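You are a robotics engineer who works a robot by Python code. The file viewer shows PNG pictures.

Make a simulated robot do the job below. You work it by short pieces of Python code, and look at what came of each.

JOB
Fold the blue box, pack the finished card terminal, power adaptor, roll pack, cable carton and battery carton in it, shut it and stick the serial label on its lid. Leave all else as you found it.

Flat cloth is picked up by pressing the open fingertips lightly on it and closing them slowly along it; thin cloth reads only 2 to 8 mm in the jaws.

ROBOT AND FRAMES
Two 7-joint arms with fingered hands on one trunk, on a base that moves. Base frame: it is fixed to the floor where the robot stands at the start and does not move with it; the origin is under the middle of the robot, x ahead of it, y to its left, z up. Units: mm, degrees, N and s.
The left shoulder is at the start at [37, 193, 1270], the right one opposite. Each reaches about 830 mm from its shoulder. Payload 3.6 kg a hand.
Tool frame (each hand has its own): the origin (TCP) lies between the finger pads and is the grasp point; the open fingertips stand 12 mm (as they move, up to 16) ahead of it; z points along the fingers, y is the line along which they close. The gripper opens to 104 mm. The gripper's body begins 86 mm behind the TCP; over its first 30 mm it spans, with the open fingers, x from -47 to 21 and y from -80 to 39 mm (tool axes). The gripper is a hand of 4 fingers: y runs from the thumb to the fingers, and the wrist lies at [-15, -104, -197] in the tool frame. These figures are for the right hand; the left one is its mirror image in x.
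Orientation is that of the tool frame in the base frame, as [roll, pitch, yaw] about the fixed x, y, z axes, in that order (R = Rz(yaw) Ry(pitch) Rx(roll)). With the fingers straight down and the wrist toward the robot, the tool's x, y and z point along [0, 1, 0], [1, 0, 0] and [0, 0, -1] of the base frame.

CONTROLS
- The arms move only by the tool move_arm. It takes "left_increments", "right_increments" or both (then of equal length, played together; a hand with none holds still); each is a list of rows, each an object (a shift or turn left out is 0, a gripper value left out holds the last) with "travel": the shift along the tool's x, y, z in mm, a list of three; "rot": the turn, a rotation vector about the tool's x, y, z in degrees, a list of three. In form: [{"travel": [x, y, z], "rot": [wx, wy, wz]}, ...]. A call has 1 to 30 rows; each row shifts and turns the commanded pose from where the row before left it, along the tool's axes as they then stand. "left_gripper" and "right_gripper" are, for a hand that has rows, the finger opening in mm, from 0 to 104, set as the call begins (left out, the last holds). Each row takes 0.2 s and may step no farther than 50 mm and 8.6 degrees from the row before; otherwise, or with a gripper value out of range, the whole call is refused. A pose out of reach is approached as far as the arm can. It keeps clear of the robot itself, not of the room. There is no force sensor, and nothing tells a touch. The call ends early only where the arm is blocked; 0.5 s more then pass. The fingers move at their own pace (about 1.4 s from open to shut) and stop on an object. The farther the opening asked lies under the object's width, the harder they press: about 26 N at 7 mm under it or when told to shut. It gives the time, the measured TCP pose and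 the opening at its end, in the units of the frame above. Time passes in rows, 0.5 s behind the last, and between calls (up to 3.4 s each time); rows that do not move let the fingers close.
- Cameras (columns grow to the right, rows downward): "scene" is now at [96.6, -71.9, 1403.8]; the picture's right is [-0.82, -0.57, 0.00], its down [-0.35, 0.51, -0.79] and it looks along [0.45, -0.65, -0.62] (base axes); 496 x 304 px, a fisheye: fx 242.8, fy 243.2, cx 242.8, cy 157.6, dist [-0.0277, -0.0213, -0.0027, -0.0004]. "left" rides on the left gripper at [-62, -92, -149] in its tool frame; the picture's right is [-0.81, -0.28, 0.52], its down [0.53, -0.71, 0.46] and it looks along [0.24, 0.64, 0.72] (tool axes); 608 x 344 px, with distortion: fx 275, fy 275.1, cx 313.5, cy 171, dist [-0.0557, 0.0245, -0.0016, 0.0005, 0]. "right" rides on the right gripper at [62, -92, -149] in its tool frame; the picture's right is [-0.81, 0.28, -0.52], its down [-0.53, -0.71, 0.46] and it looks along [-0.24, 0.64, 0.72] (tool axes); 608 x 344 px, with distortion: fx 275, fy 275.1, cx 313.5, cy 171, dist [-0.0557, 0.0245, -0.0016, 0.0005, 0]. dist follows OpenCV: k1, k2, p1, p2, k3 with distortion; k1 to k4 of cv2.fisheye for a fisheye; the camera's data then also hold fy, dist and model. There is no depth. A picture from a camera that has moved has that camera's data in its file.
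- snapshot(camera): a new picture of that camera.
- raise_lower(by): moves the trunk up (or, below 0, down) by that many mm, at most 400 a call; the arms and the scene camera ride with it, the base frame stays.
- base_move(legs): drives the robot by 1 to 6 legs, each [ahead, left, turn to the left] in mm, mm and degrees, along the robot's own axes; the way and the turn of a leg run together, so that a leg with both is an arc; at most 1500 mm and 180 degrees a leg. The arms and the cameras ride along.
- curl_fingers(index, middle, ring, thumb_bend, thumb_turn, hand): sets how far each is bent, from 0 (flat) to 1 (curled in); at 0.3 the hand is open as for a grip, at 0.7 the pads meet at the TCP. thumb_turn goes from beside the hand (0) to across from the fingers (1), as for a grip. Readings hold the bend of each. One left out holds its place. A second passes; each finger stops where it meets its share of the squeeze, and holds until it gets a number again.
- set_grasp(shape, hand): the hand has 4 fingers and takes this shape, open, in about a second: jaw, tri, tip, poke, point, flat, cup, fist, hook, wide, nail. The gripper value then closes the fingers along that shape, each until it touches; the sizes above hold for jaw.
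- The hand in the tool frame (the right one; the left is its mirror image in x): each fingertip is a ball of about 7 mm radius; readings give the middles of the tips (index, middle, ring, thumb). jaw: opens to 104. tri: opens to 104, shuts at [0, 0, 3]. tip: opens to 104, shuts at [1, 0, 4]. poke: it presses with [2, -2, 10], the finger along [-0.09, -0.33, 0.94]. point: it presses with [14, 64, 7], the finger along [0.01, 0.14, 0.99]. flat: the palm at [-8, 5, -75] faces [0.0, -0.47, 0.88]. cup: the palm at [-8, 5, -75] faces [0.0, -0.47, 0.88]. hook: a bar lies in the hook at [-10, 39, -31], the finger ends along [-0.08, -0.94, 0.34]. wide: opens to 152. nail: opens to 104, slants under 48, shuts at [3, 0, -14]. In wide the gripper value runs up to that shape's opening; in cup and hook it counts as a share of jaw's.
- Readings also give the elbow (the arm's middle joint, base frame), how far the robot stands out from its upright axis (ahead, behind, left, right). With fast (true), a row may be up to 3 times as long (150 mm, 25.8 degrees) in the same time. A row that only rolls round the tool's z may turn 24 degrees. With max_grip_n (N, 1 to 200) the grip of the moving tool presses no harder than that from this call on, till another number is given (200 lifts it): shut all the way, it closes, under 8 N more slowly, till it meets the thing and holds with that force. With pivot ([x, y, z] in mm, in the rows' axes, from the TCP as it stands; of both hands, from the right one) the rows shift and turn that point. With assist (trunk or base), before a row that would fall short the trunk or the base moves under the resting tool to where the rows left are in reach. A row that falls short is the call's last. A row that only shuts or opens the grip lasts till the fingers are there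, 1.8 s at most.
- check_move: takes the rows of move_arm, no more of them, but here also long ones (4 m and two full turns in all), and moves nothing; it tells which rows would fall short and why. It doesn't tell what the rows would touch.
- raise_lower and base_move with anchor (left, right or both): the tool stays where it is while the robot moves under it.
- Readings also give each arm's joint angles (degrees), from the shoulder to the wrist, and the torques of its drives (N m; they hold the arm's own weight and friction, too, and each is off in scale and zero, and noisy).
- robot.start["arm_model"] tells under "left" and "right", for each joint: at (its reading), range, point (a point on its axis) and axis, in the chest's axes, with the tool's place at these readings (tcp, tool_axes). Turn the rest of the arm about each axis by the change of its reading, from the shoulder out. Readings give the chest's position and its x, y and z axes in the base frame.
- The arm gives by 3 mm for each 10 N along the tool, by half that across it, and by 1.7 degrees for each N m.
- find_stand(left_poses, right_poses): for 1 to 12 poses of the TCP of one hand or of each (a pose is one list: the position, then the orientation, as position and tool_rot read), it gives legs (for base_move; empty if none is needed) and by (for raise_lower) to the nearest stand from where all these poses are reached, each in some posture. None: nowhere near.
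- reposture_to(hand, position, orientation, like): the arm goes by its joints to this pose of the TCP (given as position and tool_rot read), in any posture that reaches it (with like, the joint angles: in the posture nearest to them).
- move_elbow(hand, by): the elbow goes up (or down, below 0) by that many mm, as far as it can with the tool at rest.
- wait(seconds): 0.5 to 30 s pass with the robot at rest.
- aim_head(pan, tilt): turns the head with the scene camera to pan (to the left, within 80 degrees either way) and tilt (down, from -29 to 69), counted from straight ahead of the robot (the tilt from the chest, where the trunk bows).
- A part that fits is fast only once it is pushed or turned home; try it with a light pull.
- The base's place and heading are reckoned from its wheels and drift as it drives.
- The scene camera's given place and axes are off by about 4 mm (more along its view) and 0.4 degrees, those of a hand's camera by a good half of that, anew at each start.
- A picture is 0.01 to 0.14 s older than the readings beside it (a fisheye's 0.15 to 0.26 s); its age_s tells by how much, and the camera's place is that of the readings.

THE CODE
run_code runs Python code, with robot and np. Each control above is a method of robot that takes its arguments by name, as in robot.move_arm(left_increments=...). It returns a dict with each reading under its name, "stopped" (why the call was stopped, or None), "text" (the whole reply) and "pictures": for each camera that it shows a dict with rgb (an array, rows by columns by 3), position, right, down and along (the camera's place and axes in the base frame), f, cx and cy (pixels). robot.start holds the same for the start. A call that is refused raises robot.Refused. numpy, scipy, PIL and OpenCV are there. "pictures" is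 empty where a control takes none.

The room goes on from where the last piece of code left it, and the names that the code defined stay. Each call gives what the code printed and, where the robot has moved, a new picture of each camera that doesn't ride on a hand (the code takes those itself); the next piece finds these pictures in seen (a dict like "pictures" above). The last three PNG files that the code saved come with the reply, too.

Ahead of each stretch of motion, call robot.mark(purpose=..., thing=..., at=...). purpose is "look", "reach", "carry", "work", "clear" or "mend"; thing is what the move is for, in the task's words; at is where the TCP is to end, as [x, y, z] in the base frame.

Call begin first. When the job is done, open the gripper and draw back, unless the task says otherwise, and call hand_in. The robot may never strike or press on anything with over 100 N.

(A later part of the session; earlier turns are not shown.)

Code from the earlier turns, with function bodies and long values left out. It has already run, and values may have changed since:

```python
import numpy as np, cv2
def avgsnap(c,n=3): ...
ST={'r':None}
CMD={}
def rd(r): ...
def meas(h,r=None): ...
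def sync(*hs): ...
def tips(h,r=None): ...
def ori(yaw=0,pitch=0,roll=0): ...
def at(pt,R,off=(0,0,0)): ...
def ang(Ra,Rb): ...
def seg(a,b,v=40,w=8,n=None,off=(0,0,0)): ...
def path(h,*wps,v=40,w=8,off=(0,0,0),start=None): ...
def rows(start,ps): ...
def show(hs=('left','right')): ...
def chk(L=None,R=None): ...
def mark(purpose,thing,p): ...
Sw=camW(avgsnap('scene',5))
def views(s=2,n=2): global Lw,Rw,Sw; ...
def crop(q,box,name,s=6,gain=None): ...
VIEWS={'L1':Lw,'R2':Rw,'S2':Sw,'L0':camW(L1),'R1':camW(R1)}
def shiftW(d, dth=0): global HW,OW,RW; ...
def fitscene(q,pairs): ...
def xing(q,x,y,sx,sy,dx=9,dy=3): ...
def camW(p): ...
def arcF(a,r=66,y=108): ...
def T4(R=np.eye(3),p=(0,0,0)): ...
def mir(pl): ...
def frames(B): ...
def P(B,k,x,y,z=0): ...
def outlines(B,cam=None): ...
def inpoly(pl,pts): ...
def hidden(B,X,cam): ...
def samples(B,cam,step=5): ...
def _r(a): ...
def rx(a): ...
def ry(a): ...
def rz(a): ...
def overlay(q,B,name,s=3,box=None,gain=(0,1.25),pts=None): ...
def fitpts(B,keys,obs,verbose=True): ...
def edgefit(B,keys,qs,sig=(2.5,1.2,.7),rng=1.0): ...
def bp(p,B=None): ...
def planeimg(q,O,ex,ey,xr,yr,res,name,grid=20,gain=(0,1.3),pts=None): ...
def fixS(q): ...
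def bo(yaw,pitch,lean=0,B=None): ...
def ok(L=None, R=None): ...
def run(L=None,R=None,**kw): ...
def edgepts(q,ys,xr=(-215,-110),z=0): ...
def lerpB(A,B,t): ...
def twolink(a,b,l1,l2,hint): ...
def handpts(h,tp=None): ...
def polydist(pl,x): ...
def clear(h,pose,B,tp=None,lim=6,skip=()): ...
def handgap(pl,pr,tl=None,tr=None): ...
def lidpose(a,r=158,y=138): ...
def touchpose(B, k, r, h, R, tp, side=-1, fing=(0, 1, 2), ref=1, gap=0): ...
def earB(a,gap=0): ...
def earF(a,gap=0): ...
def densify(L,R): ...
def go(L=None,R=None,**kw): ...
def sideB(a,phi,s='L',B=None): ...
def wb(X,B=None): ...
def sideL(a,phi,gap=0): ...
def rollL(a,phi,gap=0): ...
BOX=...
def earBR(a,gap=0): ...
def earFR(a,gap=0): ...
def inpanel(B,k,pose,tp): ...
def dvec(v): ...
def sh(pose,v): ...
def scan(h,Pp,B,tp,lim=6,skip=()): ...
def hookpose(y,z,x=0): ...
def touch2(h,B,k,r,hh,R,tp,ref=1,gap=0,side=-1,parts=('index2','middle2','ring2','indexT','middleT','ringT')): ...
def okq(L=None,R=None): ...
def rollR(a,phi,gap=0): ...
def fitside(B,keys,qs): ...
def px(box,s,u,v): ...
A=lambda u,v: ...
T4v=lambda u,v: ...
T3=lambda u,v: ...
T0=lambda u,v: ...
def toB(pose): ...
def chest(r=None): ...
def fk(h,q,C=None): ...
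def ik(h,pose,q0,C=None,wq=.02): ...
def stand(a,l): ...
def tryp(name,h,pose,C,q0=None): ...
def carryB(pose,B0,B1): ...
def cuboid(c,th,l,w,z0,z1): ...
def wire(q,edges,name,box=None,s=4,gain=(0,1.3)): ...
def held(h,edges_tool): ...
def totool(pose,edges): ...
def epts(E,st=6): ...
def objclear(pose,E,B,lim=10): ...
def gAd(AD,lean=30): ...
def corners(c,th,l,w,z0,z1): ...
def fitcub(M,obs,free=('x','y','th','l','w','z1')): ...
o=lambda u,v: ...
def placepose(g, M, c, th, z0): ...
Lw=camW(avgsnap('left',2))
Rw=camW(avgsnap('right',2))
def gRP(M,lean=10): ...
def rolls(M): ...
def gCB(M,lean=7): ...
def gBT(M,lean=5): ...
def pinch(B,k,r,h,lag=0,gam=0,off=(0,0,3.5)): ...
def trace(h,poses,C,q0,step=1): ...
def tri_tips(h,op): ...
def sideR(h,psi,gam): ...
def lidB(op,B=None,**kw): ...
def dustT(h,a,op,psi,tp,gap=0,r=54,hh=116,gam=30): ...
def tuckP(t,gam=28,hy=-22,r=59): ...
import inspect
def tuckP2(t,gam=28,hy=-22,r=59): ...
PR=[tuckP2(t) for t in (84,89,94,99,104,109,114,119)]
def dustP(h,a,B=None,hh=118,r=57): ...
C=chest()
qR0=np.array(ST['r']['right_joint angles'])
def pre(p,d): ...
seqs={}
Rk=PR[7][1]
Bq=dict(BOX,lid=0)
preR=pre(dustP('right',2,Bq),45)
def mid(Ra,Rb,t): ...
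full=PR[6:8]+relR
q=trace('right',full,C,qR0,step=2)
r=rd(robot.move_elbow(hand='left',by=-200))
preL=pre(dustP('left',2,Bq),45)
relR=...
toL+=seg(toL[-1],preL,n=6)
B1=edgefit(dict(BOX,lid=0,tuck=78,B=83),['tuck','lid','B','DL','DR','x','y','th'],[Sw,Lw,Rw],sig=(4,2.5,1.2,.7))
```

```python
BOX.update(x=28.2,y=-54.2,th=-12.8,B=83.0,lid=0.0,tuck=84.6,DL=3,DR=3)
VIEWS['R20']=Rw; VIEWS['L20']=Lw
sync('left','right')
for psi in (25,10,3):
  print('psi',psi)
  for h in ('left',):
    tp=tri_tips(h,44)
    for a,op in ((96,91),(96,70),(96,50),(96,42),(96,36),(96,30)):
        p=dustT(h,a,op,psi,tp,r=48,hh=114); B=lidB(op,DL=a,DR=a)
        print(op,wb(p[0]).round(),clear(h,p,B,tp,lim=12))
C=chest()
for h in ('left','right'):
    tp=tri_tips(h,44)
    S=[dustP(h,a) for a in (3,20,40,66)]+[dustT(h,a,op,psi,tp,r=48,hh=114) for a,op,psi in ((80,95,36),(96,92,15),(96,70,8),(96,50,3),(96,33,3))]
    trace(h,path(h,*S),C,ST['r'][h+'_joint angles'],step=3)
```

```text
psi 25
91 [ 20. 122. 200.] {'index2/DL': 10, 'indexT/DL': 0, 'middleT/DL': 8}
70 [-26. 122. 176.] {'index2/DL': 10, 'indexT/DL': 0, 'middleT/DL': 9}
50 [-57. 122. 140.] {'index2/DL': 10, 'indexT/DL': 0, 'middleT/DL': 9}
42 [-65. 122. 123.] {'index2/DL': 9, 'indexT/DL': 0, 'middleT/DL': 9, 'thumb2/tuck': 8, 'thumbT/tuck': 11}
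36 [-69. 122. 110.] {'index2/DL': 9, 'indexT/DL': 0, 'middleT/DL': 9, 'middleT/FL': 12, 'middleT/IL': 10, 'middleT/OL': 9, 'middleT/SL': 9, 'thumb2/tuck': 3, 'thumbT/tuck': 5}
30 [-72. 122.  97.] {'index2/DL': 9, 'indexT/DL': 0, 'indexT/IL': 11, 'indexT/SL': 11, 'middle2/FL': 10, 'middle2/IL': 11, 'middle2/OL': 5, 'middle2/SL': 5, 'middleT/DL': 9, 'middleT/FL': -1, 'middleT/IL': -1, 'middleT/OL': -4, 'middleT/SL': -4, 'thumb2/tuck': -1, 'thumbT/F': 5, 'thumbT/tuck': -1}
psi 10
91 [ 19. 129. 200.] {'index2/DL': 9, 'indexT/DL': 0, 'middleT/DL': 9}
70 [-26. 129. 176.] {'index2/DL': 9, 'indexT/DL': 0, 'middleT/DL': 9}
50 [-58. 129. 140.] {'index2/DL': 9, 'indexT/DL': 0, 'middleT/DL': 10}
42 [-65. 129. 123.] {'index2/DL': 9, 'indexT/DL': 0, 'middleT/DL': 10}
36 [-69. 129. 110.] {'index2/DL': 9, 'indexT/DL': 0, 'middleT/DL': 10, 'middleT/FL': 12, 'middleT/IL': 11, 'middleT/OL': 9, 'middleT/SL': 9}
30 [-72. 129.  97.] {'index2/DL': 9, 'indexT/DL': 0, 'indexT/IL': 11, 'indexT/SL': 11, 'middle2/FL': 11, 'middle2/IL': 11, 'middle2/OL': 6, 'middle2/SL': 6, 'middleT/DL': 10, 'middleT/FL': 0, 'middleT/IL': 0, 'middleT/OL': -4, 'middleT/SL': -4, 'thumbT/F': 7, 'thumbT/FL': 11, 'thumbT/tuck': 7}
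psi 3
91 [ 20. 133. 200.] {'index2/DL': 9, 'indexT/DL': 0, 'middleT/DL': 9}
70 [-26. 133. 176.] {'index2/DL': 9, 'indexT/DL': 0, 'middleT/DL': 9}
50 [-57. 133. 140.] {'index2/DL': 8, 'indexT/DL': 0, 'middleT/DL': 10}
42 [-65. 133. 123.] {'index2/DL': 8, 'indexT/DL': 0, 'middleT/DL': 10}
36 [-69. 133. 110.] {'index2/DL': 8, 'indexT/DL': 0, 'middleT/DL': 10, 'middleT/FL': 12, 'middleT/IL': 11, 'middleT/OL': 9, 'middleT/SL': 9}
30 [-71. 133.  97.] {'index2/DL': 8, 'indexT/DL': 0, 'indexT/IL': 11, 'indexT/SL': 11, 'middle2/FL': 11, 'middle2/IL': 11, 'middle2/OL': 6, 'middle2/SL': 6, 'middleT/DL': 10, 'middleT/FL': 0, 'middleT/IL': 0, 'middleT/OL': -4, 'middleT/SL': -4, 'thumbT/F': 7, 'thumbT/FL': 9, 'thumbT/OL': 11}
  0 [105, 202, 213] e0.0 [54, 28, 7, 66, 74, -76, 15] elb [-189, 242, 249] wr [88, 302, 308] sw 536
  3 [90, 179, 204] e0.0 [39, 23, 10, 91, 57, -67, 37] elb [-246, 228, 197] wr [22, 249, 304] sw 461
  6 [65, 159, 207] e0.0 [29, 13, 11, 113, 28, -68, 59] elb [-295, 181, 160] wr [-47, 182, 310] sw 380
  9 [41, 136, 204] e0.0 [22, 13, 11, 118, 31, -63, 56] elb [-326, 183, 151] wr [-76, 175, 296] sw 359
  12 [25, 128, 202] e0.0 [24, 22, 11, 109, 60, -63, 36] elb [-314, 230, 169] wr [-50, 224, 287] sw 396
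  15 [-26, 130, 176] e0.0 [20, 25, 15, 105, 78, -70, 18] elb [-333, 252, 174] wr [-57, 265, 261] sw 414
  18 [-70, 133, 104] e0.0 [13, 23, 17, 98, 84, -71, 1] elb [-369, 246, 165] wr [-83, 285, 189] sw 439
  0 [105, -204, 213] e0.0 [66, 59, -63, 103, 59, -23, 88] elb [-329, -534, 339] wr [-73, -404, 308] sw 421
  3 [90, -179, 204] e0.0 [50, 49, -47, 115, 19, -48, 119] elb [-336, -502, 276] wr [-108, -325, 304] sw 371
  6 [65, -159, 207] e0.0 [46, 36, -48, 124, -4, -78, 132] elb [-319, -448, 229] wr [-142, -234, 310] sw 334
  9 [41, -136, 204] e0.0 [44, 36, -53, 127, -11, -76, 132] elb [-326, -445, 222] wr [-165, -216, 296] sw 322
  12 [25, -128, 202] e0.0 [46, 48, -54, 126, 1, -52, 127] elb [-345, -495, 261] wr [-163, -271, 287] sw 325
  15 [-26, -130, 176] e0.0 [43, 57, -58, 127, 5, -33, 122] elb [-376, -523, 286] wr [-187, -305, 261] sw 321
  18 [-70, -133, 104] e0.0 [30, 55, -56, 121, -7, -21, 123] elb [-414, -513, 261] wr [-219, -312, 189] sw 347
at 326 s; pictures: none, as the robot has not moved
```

```python
gL,gR=dustP('left',3),dustP('right',3)
mark('reach','dust flaps of the blue box',gR[0])
go(L=seg(CMD['left'],gL,n=4),R=seg(CMD['right'],gR,n=4),lg=24,rg=24,quiet=True)
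go(L=[gL]*6,R=[gR]*6,lg=0,rg=0)
views()
B1=edgefit(BOX,['tuck','lid','DL','DR','x','y','th'],[Sw,Lw,Rw])
for h,k in (('left','DL'),('right','DR')):
    T=frames(B1)[k]; print(h,((tips(h)-T[:3,3])@T[:3,:3]).round(1).tolist())
overlay(Sw,B1,'a.png',3);overlay(Lw,B1,'b.png',2);overlay(Rw,B1,'c.png',2)
```

```text
left tcp [173.7  98.4 201.5] meas-cmd [ 0.2 -2.  -0.1] rot err 0.4 open 0.0 elbow [-194.2  233.9  235. ] 
   tips [[177.7, 91.4, 204.9], [177.6, 98.9, 190.7], [172.3, 168.0, 211.6], [165.9, 96.7, 200.1]] 
   q [51.5, 26.2, 6.0, 68.5, 72.2, -74.0, 16.5] tau [19.21, 4.99, 5.24, 3.99, 0.73, 0.38, 0.22]
right tcp [  93.  -252.2  201.8] meas-cmd [0.5 4.2 0.2] rot err 0.3 open 0.0 elbow [-315.3 -523.4  321.9] 
   tips [[100.7, -246.8, 207.7], [97.1, -255.1, 190.0], [62.4, -314.2, 212.3], [88.0, -248.7, 201.1]] 
   q [63.4, 54.1, -60.7, 102.1, 50.5, -25.9, 93.8] tau [12.08, 6.88, 7.79, 1.45, -0.5, 0.58, -0.03]
{'tuck': 85.3, 'lid': 0.0, 'DL': 2.7, 'DR': 4.8, 'x': 28.7, 'y': -53.7, 'th': -12.4}
left [[50.5, -123.7, -5.3], [57.8, -109.4, -5.6], [125.1, -127.8, 13.6], [53.7, -117.5, 6.6]]
right [[50.0, 126.2, -4.2], [58.8, 108.5, -5.4], [125.8, 128.0, 12.8], [55.5, 118.2, 6.4]]
at 330 s; pictures: scene, a.png, b.png, c.png
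```

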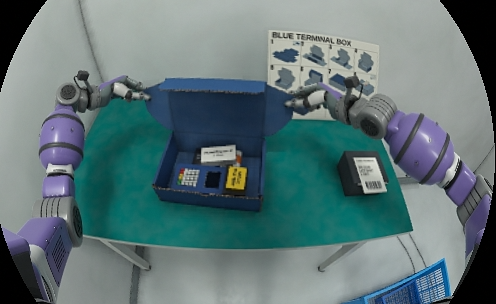

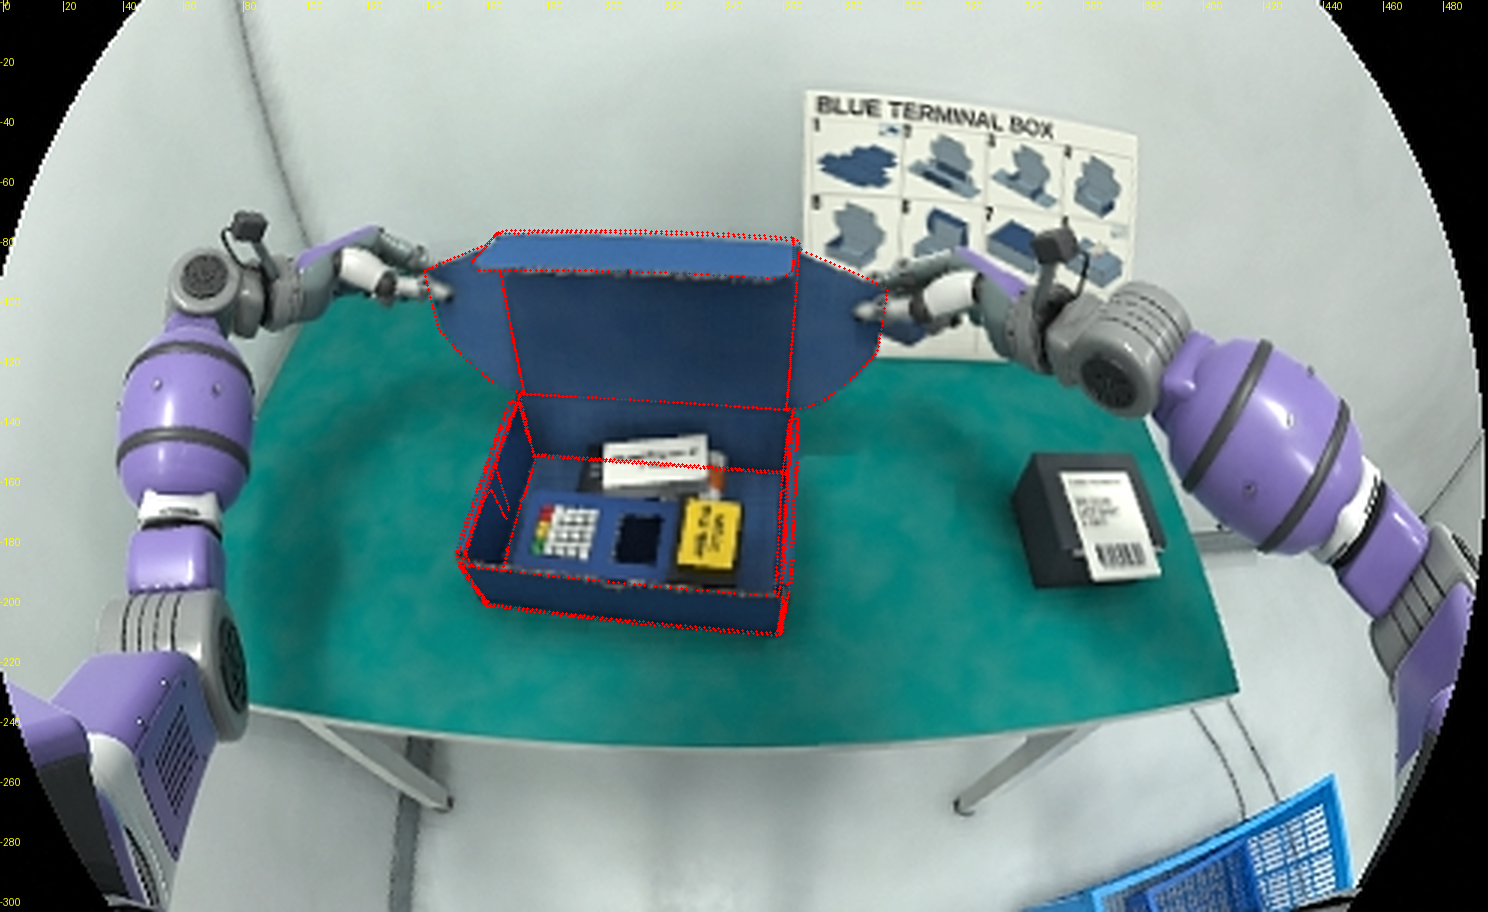

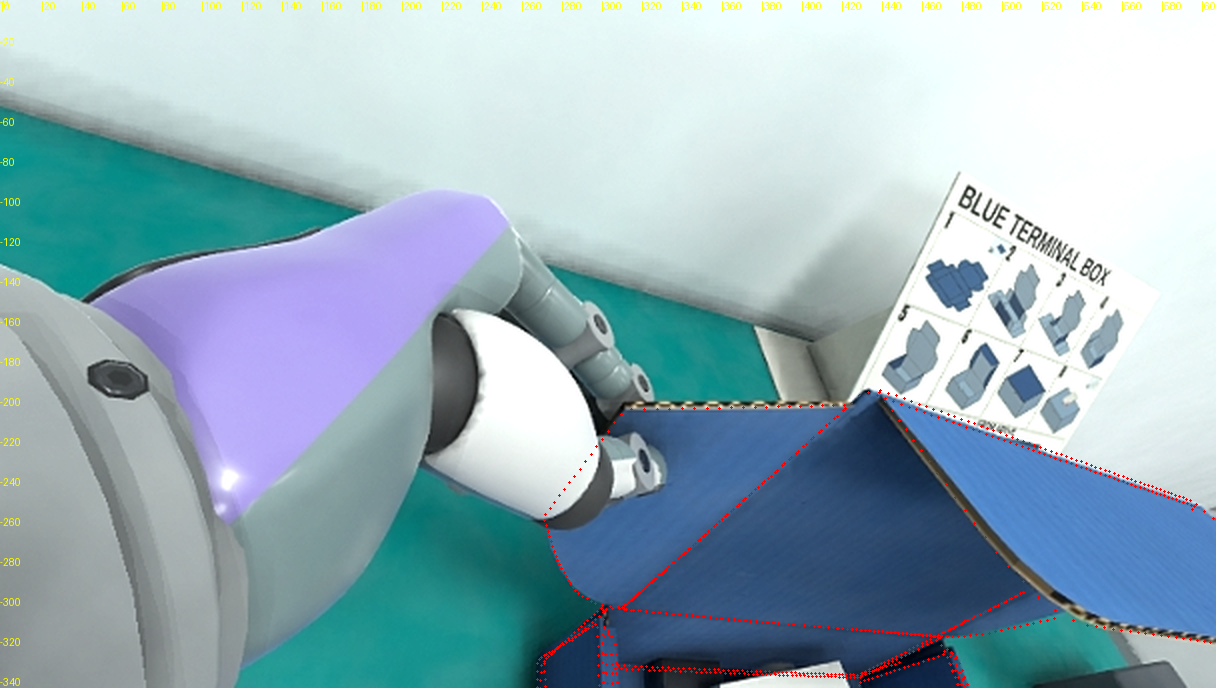

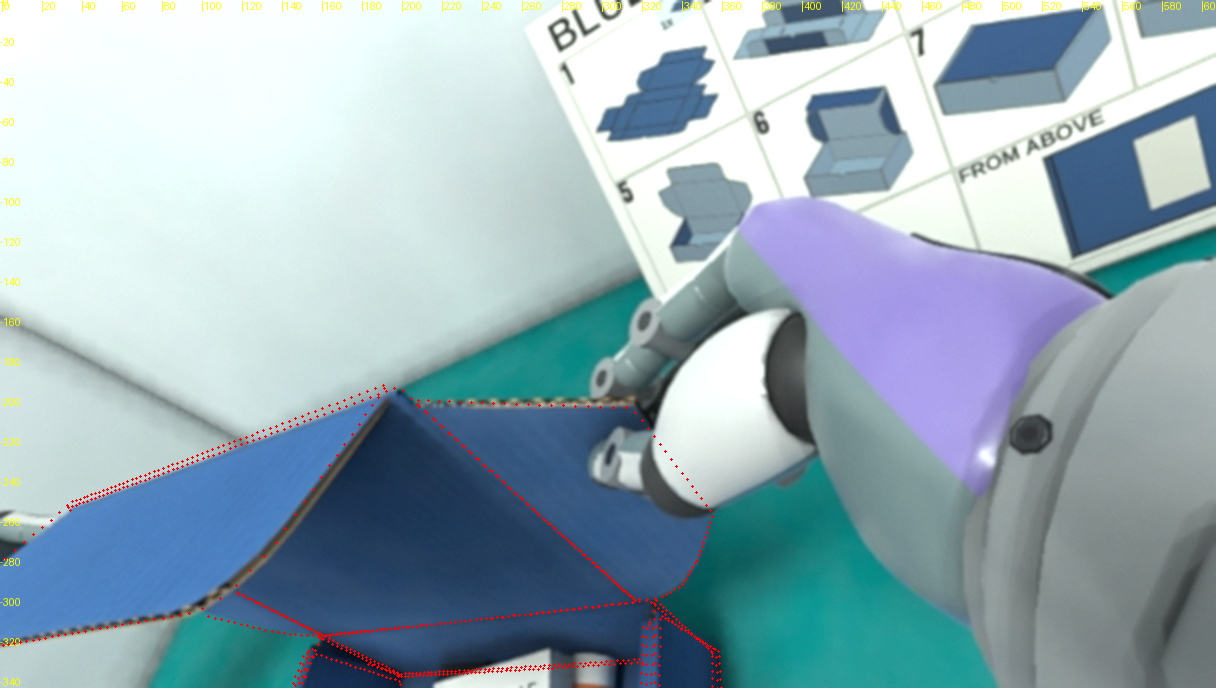

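```python
def dustQ(h,a):
    s=1 if h=='left' else -1
    return sh(dustP(h,a),[0,-s*np.interp(a,[3,8,15,30,45,66],[0,3,5.5,6,5,3]),0])
A=(7,12,18,24,30,37)
mark('work','dust flaps of the blue box',dustQ('right',A[-1])[0])
go(L=[dustQ('left',a) for a in A],R=[dustQ('right',a) for a in A])
views()
B1=edgefit(dict(BOX,DL=35,DR=35),['lid','DL','DR','x','y','th','B'],[Sw,Lw,Rw],sig=(4,2.5,1.2,.7))
for h,k in (('left','DL'),('right','DR')):
    T=frames(B1)[k]; print(h,((tips(h)-T[:3,3])@T[:3,:3]).round(1).tolist())
overlay(Sw,B1,'a.png',3);overlay(Lw,B1,'b.png',2);overlay(Rw,B1,'c.png',2)
```

```text
left tcp [139.1  93.5 205.6] meas-cmd [0.9 3.  0.1] rot err 0.6 open 0.0 elbow [-278.9  218.9  178.1] 
   tips [[146.5, 87.5, 212.3], [140.9, 97.0, 195.8], [109.1, 156.0, 219.9], [133.7, 88.0, 204.7]] 
   q [31.6, 21.3, 9.4, 104.7, 43.2, -64.3, 52.5] tau [13.58, 1.79, 2.01, 5.13, 1.73, 0.28, 0.11]
right tcp [  66.8 -235.5  205.9] meas-cmd [ 2.  -3.3  0.4] rot err 0.4 open 0.0 elbow [-324.7 -480.   251.8] 
   tips [[76.2, -236.3, 208.9], [69.5, -240.1, 196.9], [13.7, -277.7, 219.3], [63.8, -230.3, 205.0]] 
   q [48.0, 43.3, -47.8, 121.4, 6.0, -64.3, 128.4] tau [10.05, 0.2, 3.89, 5.24, -0.16, 1.83, -0.01]
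{'lid': 0.0, 'DL': 39.7, 'DR': 37.5, 'x': 29.1, 'y': -54.2, 'th': -12.8, 'B': 83.0}
left [[50.3, -127.3, -3.9], [60.0, -110.1, -4.8], [128.6, -128.6, -1.2], [55.8, -118.3, 6.4]]
right [[50.5, 124.3, -6.6], [57.2, 111.7, -6.5], [125.6, 128.4, 2.2], [55.9, 118.8, 5.4]]
at 331 s; pictures: scene, a.png, b.png, c.png
```

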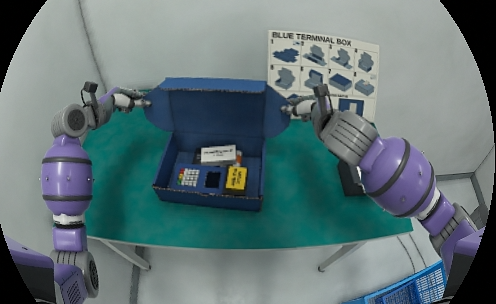

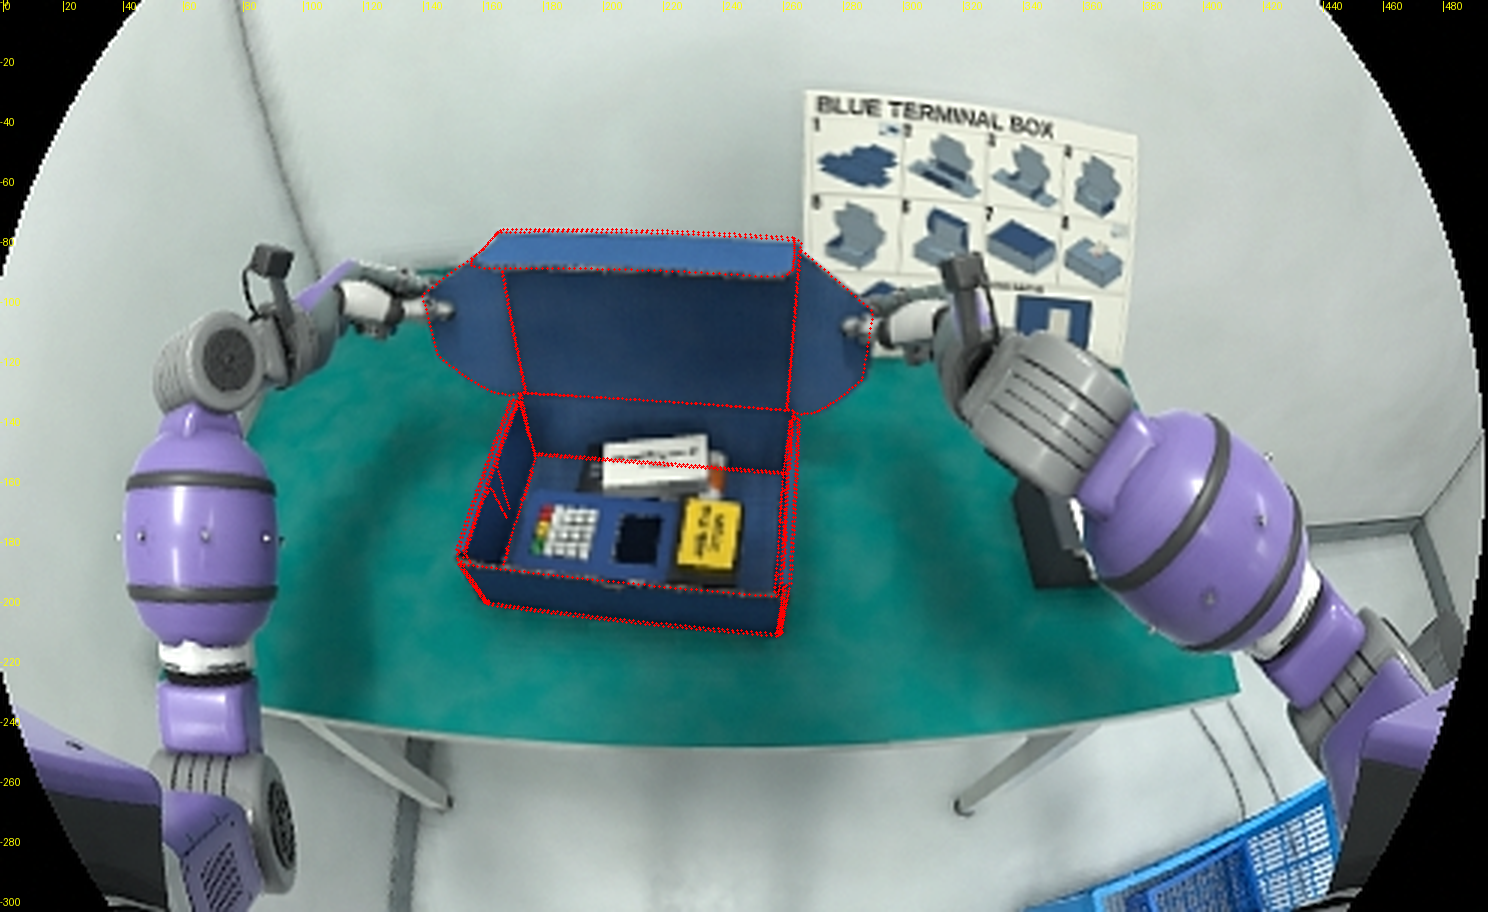

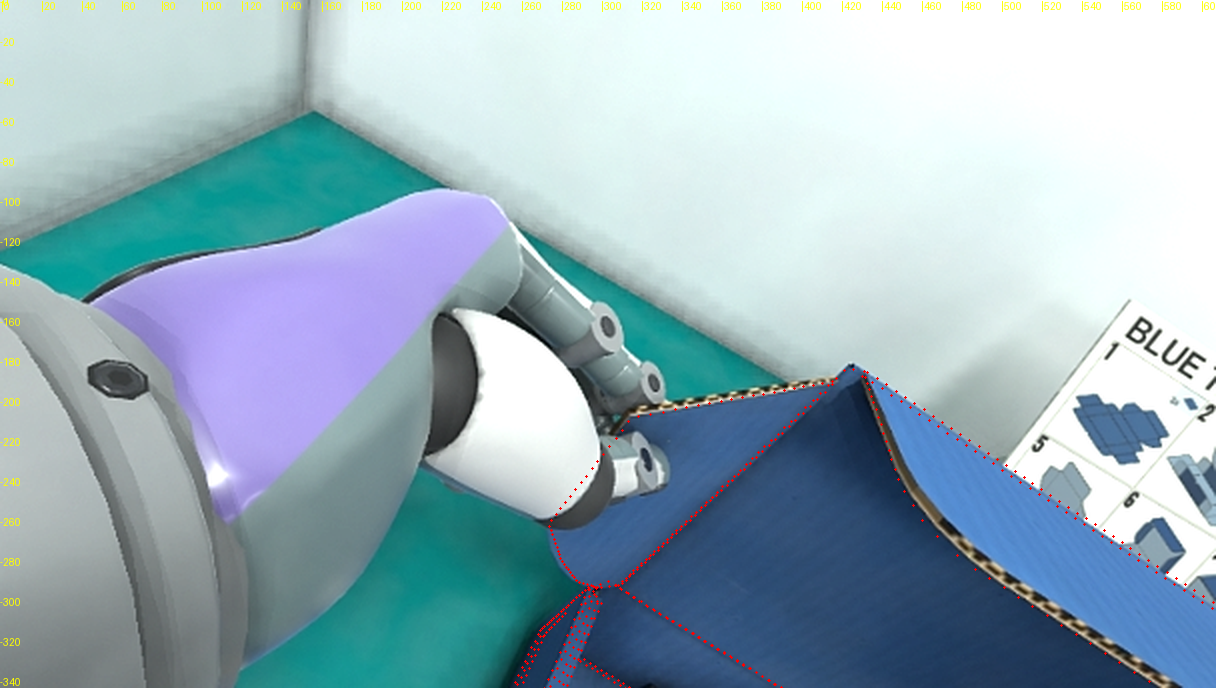

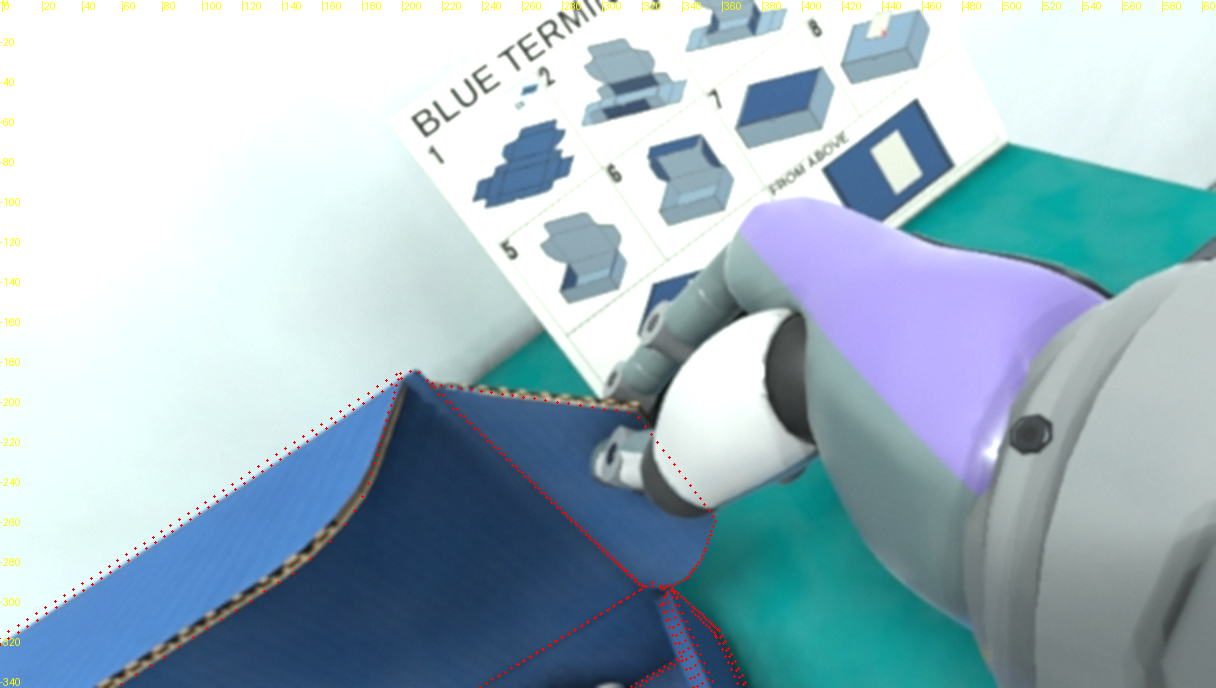

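```python
BOX.update(x=28.8,y=-54.1)
A=(45,53,61,69)
P1={h:[dustQ(h,a) for a in A] for h in ('left','right')}
P2={}
for h in P1:
    S=[]
    for a,op,psi,o,r in ((73,97,52,22,50),(78,97,46,40,49),(83,97,39,44,48),(88,97,32,44,47),(92,96.5,25,44,46),(95,96,18,44,45),(97,95,12,44,44)):
        S.append(dustT(h,a,op,psi,tri_tips(h,o),r=r,hh=116))
    P2[h]=S
    print(h,[wb(p[0]).round().tolist() for p in P1[h]+S])
print(okq(L=P1['left']+P2['left'],R=P1['right']+P2['right']))
mark('work','dust flaps of the blue box',P2['right'][-1][0])
go(L=P1['left'],R=P1['right'],quiet=True)
go(L=P2['left'],R=P2['right'],lg=44,rg=44)
views()
B1=edgefit(dict(BOX,DL=94,DR=94,lid=2),['lid','DL','DR','x','y','th','B'],[Sw,Lw,Rw],sig=(4,2.5,1.2,.7))
for h,k in (('left','DL'),('right','DR')):
    T=frames(B1)[k]; print(h,((tips(h)-T[:3,3])@T[:3,:3]).round(1).tolist())
overlay(Sw,B1,'a.png',3);overlay(Lw,B1,'b.png',2);overlay(Rw,B1,'c.png',2)
```

```text
left [[69.0, 161.0, 206.0], [64.0, 155.0, 207.0], [59.0, 149.0, 208.0], [56.0, 142.0, 208.0], [49.0, 137.0, 206.0], [41.0, 128.0, 206.0], [38.0, 125.0, 206.0], [36.0, 125.0, 206.0], [35.0, 125.0, 206.0], [34.0, 126.0, 205.0], [33.0, 128.0, 205.0]]
right [[69.0, -161.0, 206.0], [64.0, -155.0, 207.0], [59.0, -149.0, 208.0], [56.0, -142.0, 208.0], [49.0, -137.0, 206.0], [41.0, -128.0, 206.0], [38.0, -125.0, 206.0], [36.0, -125.0, 206.0], [35.0, -125.0, 206.0], [34.0, -126.0, 205.0], [33.0, -128.0, 205.0]]
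ok
left tcp [ 89.5  64.6 204.2] meas-cmd [ 0.5  1.1 -0.5] rot err 0.3 open 47.7 elbow [-283.8  291.5  211.9] 
   tips [[122.6, 58.6, 206.8], [119.1, 65.9, 194.6], [82.4, 125.4, 210.5], [60.1, 62.6, 202.3]] 
   q [29.5, 36.7, -0.3, 99.4, 79.3, -56.0, 28.9] tau [13.33, 4.65, 5.38, 4.61, 1.17, 0.16, 0.19]
right tcp [  34.  -185.2  204.1] meas-cmd [ 1.7  0.9 -0.6] rot err 0.2 open 47.2 elbow [-336.7 -514.   293.6] 
   tips [[66.8, -193.6, 210.2], [59.9, -198.5, 194.6], [1.5, -238.4, 210.3], [8.6, -170.8, 202.7]] 
   q [54.5, 52.9, -59.8, 120.9, 13.8, -37.5, 120.5] tau [10.33, 3.78, 6.09, 4.25, -0.52, 1.19, -0.02]
{'lid': 2.5, 'DL': 100.2, 'DR': 99.9, 'x': 27.8, 'y': -52.5, 'th': -12.7, 'B': 83.0}
left [[36.4, -121.8, -13.0], [39.3, -109.3, -19.9], [79.7, -121.2, -78.0], [98.6, -112.4, -14.1]]
right [[35.6, 125.2, -12.3], [38.9, 109.3, -19.3], [78.5, 121.1, -78.8], [97.3, 112.9, -13.6]]
at 335 s; pictures: scene, a.png, b.png, c.png
```

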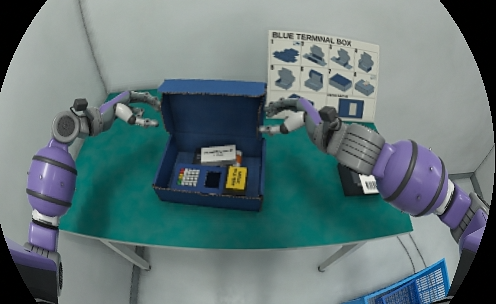

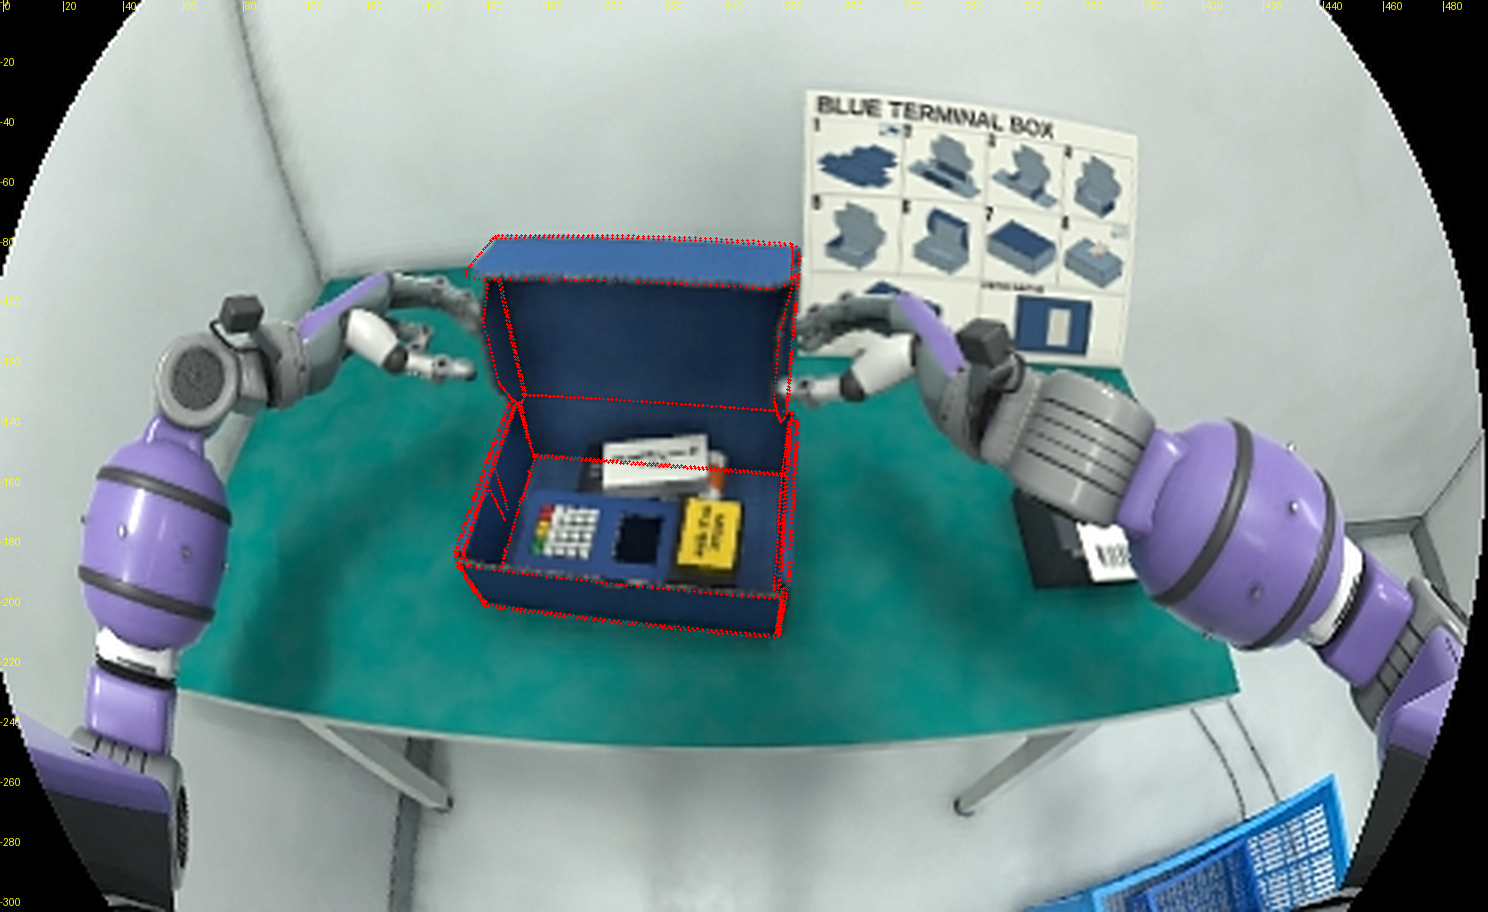

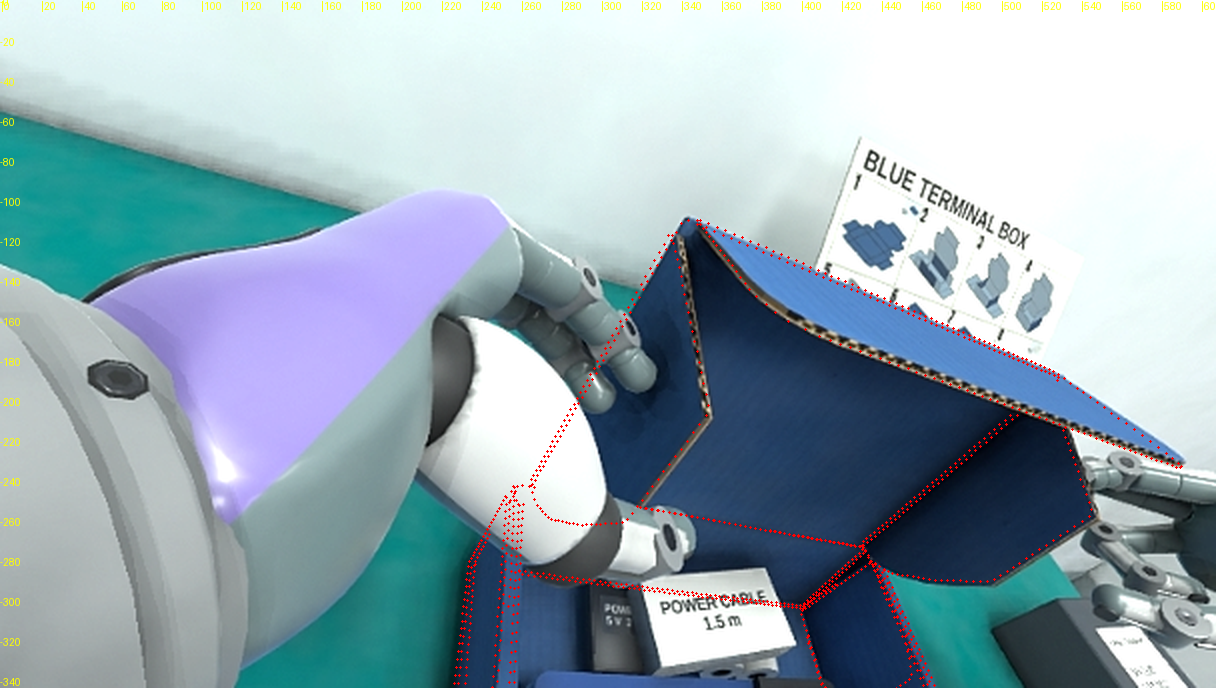

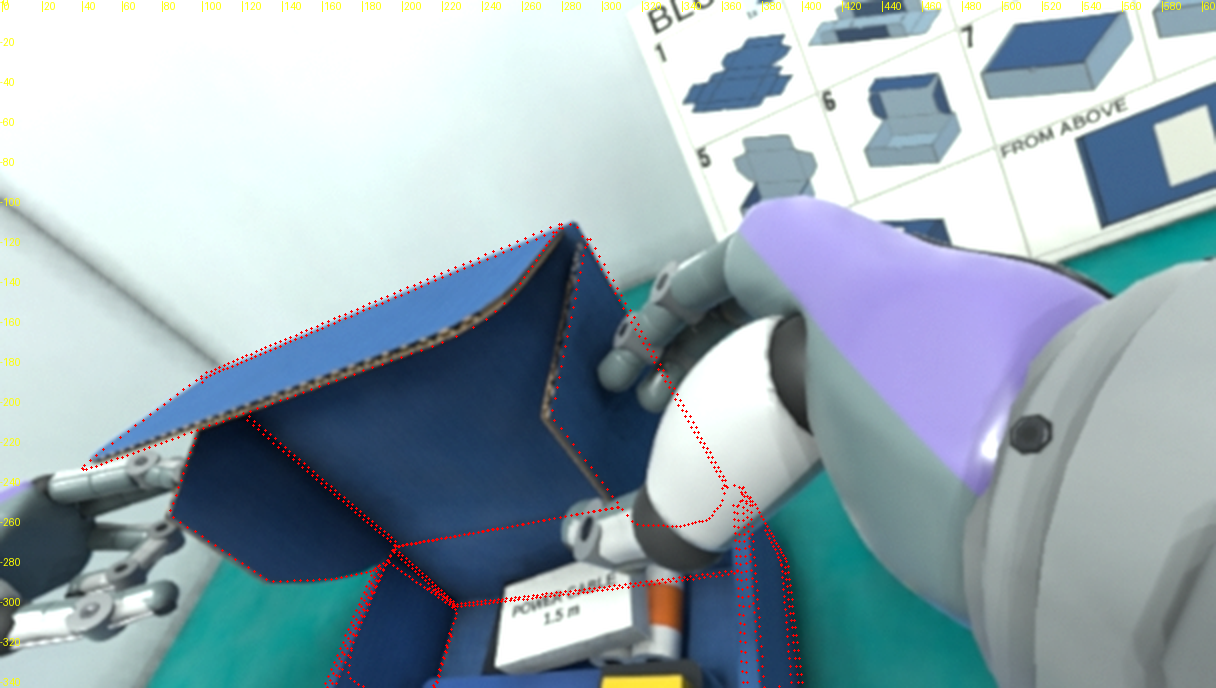

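```python
BOX.update(x=28.3,y=-53.4,th=-12.7)
B0=dict(BOX,B=83.0,lid=2.5,DL=100,DR=100)
T0=frames(B0)['lid']; D0={h:(CMD[h],(tips(h)[0]-T0[:3,3])@T0[:3,:3],tips(h)[0].copy()) for h in ('left','right')}
def drag(h,op,out=0,dpsi=0):
    c,loc,t0=D0[h]; T=frames(lidB(op))['lid']; s=1 if h=='left' else -1
    return sh((c[0]+T[:3,:3]@loc+T[:3,3]-t0,c[1]),[0,s*out,0])
for op in (94.5,80,60,45,36,30,27):
    for h in ('left','right'):
        p=drag(h,op); print(op,h,wb(p[0]).round(),clear(h,p,lidB(op,DL=97,DR=97),None,lim=9))
OP=(91,86,80,73,66,60)
print(okq(L=[drag('left',o) for o in OP+(50,40,30)],R=[drag('right',o) for o in OP+(50,40,30)]))
mark('work','lid of the blue box',drag('right',60)[0])
go(L=[drag('left',o) for o in OP],R=[drag('right',o) for o in OP])
views()
B1=edgefit(lidB(62,DL=99,DR=99),['lid','DL','DR','x','y','th','B','tuck'],[Sw,Lw,Rw],sig=(4,2.5,1.2,.7))
for h,k in (('left','DL'),('right','DR')):
    T=frames(B1)[k]; print(h,((tips(h)-T[:3,3])@T[:3,:3]).round(1).tolist())
overlay(Sw,B1,'a.png',3);overlay(Lw,B1,'b.png',2);overlay(Rw,B1,'c.png',2)
```

```text
94.5 left [ 34. 127. 205.] {'indexT/DL': 2, 'middleT/DL': 9}
94.5 right [  33. -129.  205.] {'indexT/DR': 3}
80 left [  0. 127. 194.] {'indexT/DL': 2, 'middleT/DL': 9}
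80 right [  -1. -129.  194.] {'indexT/DR': 3}
60 left [-39. 127. 167.] {'indexT/DL': 2}
60 right [ -42. -129.  167.] {'indexT/DR': 3}
45 left [-59. 127. 140.] {'indexT/DL': 2}
45 right [ -63. -129.  139.] {'indexT/DR': 3}
36 left [-67. 127. 121.] {'indexT/DL': 2, 'thumb2/tuck': 9, 'thumbT/tuck': 2}
36 right [ -71. -129.  120.] {'indexT/DR': 3, 'thumbT/tuck': 3}
30 left [-71. 127. 108.] {'indexT/DL': 2, 'middleT/OL': 8, 'middleT/SL': 8, 'thumb2/tuck': 8, 'thumbT/tuck': -2}
30 right [ -75. -129.  107.] {'indexT/DR': 3, 'middleT/IR': 9, 'middleT/OR': 7, 'middleT/SR': 7, 'thumbT/tuck': -1}
27 left [-72. 127. 102.] {'indexT/DL': 2, 'middleT/FL': 4, 'middleT/IL': 3, 'middleT/OL': 1, 'middleT/SL': 1, 'thumb2/tuck': 8, 'thumbT/tuck': -4}
27 right [ -76. -129.  101.] {'indexT/DR': 3, 'middleT/FR': 4, 'middleT/IR': 4, 'middleT/OR': 0, 'middleT/SR': 0, 'thumbT/tuck': -2}
ok
left tcp [ 18.8  80.6 165.7] meas-cmd [ 0.8  1.1 -1.2] rot err 0.3 open 44.2 elbow [-367.9  302.9  200.8] 
   tips [[47.0, 72.3, 171.7], [48.4, 81.8, 156.1], [11.8, 141.4, 172.0], [-10.6, 78.5, 163.8]] 
   q [11.1, 36.9, 7.7, 109.3, 82.5, -52.1, 23.8] tau [9.41, 5.66, 6.17, 3.71, 0.86, 0.24, 0.21]
right tcp [ -40.2 -168.2  166.5] meas-cmd [ 0.5  1.5 -0.4] rot err 0.2 open 44.6 elbow [-385.1 -513.2  270.5] 
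   tips [[-10.5, -172.8, 172.3], [-14.3, -181.4, 157.1], [-72.7, -221.3, 172.7], [-65.6, -153.7, 165.1]] 
   q [38.4, 54.9, -57.3, 130.2, -3.8, -39.7, 127.8] tau [6.83, 6.25, 5.16, 4.17, -0.64, 0.48, 0.03]
{'lid': 10.7, 'DL': 66.3, 'DR': 68.6, 'x': 40.6, 'y': -55.9, 'th': -12.2, 'B': 80.9, 'tuck': 79.3}
left [[109.2, -93.0, 43.9], [114.0, -77.5, 35.6], [178.2, -94.7, 8.6], [159.7, -86.8, 72.7]]
right [[114.4, 93.8, 42.6], [119.9, 78.6, 34.9], [183.5, 95.5, 4.6], [165.9, 88.2, 70.3]]
at 337 s; pictures: scene, a.png, b.png, c.png
```

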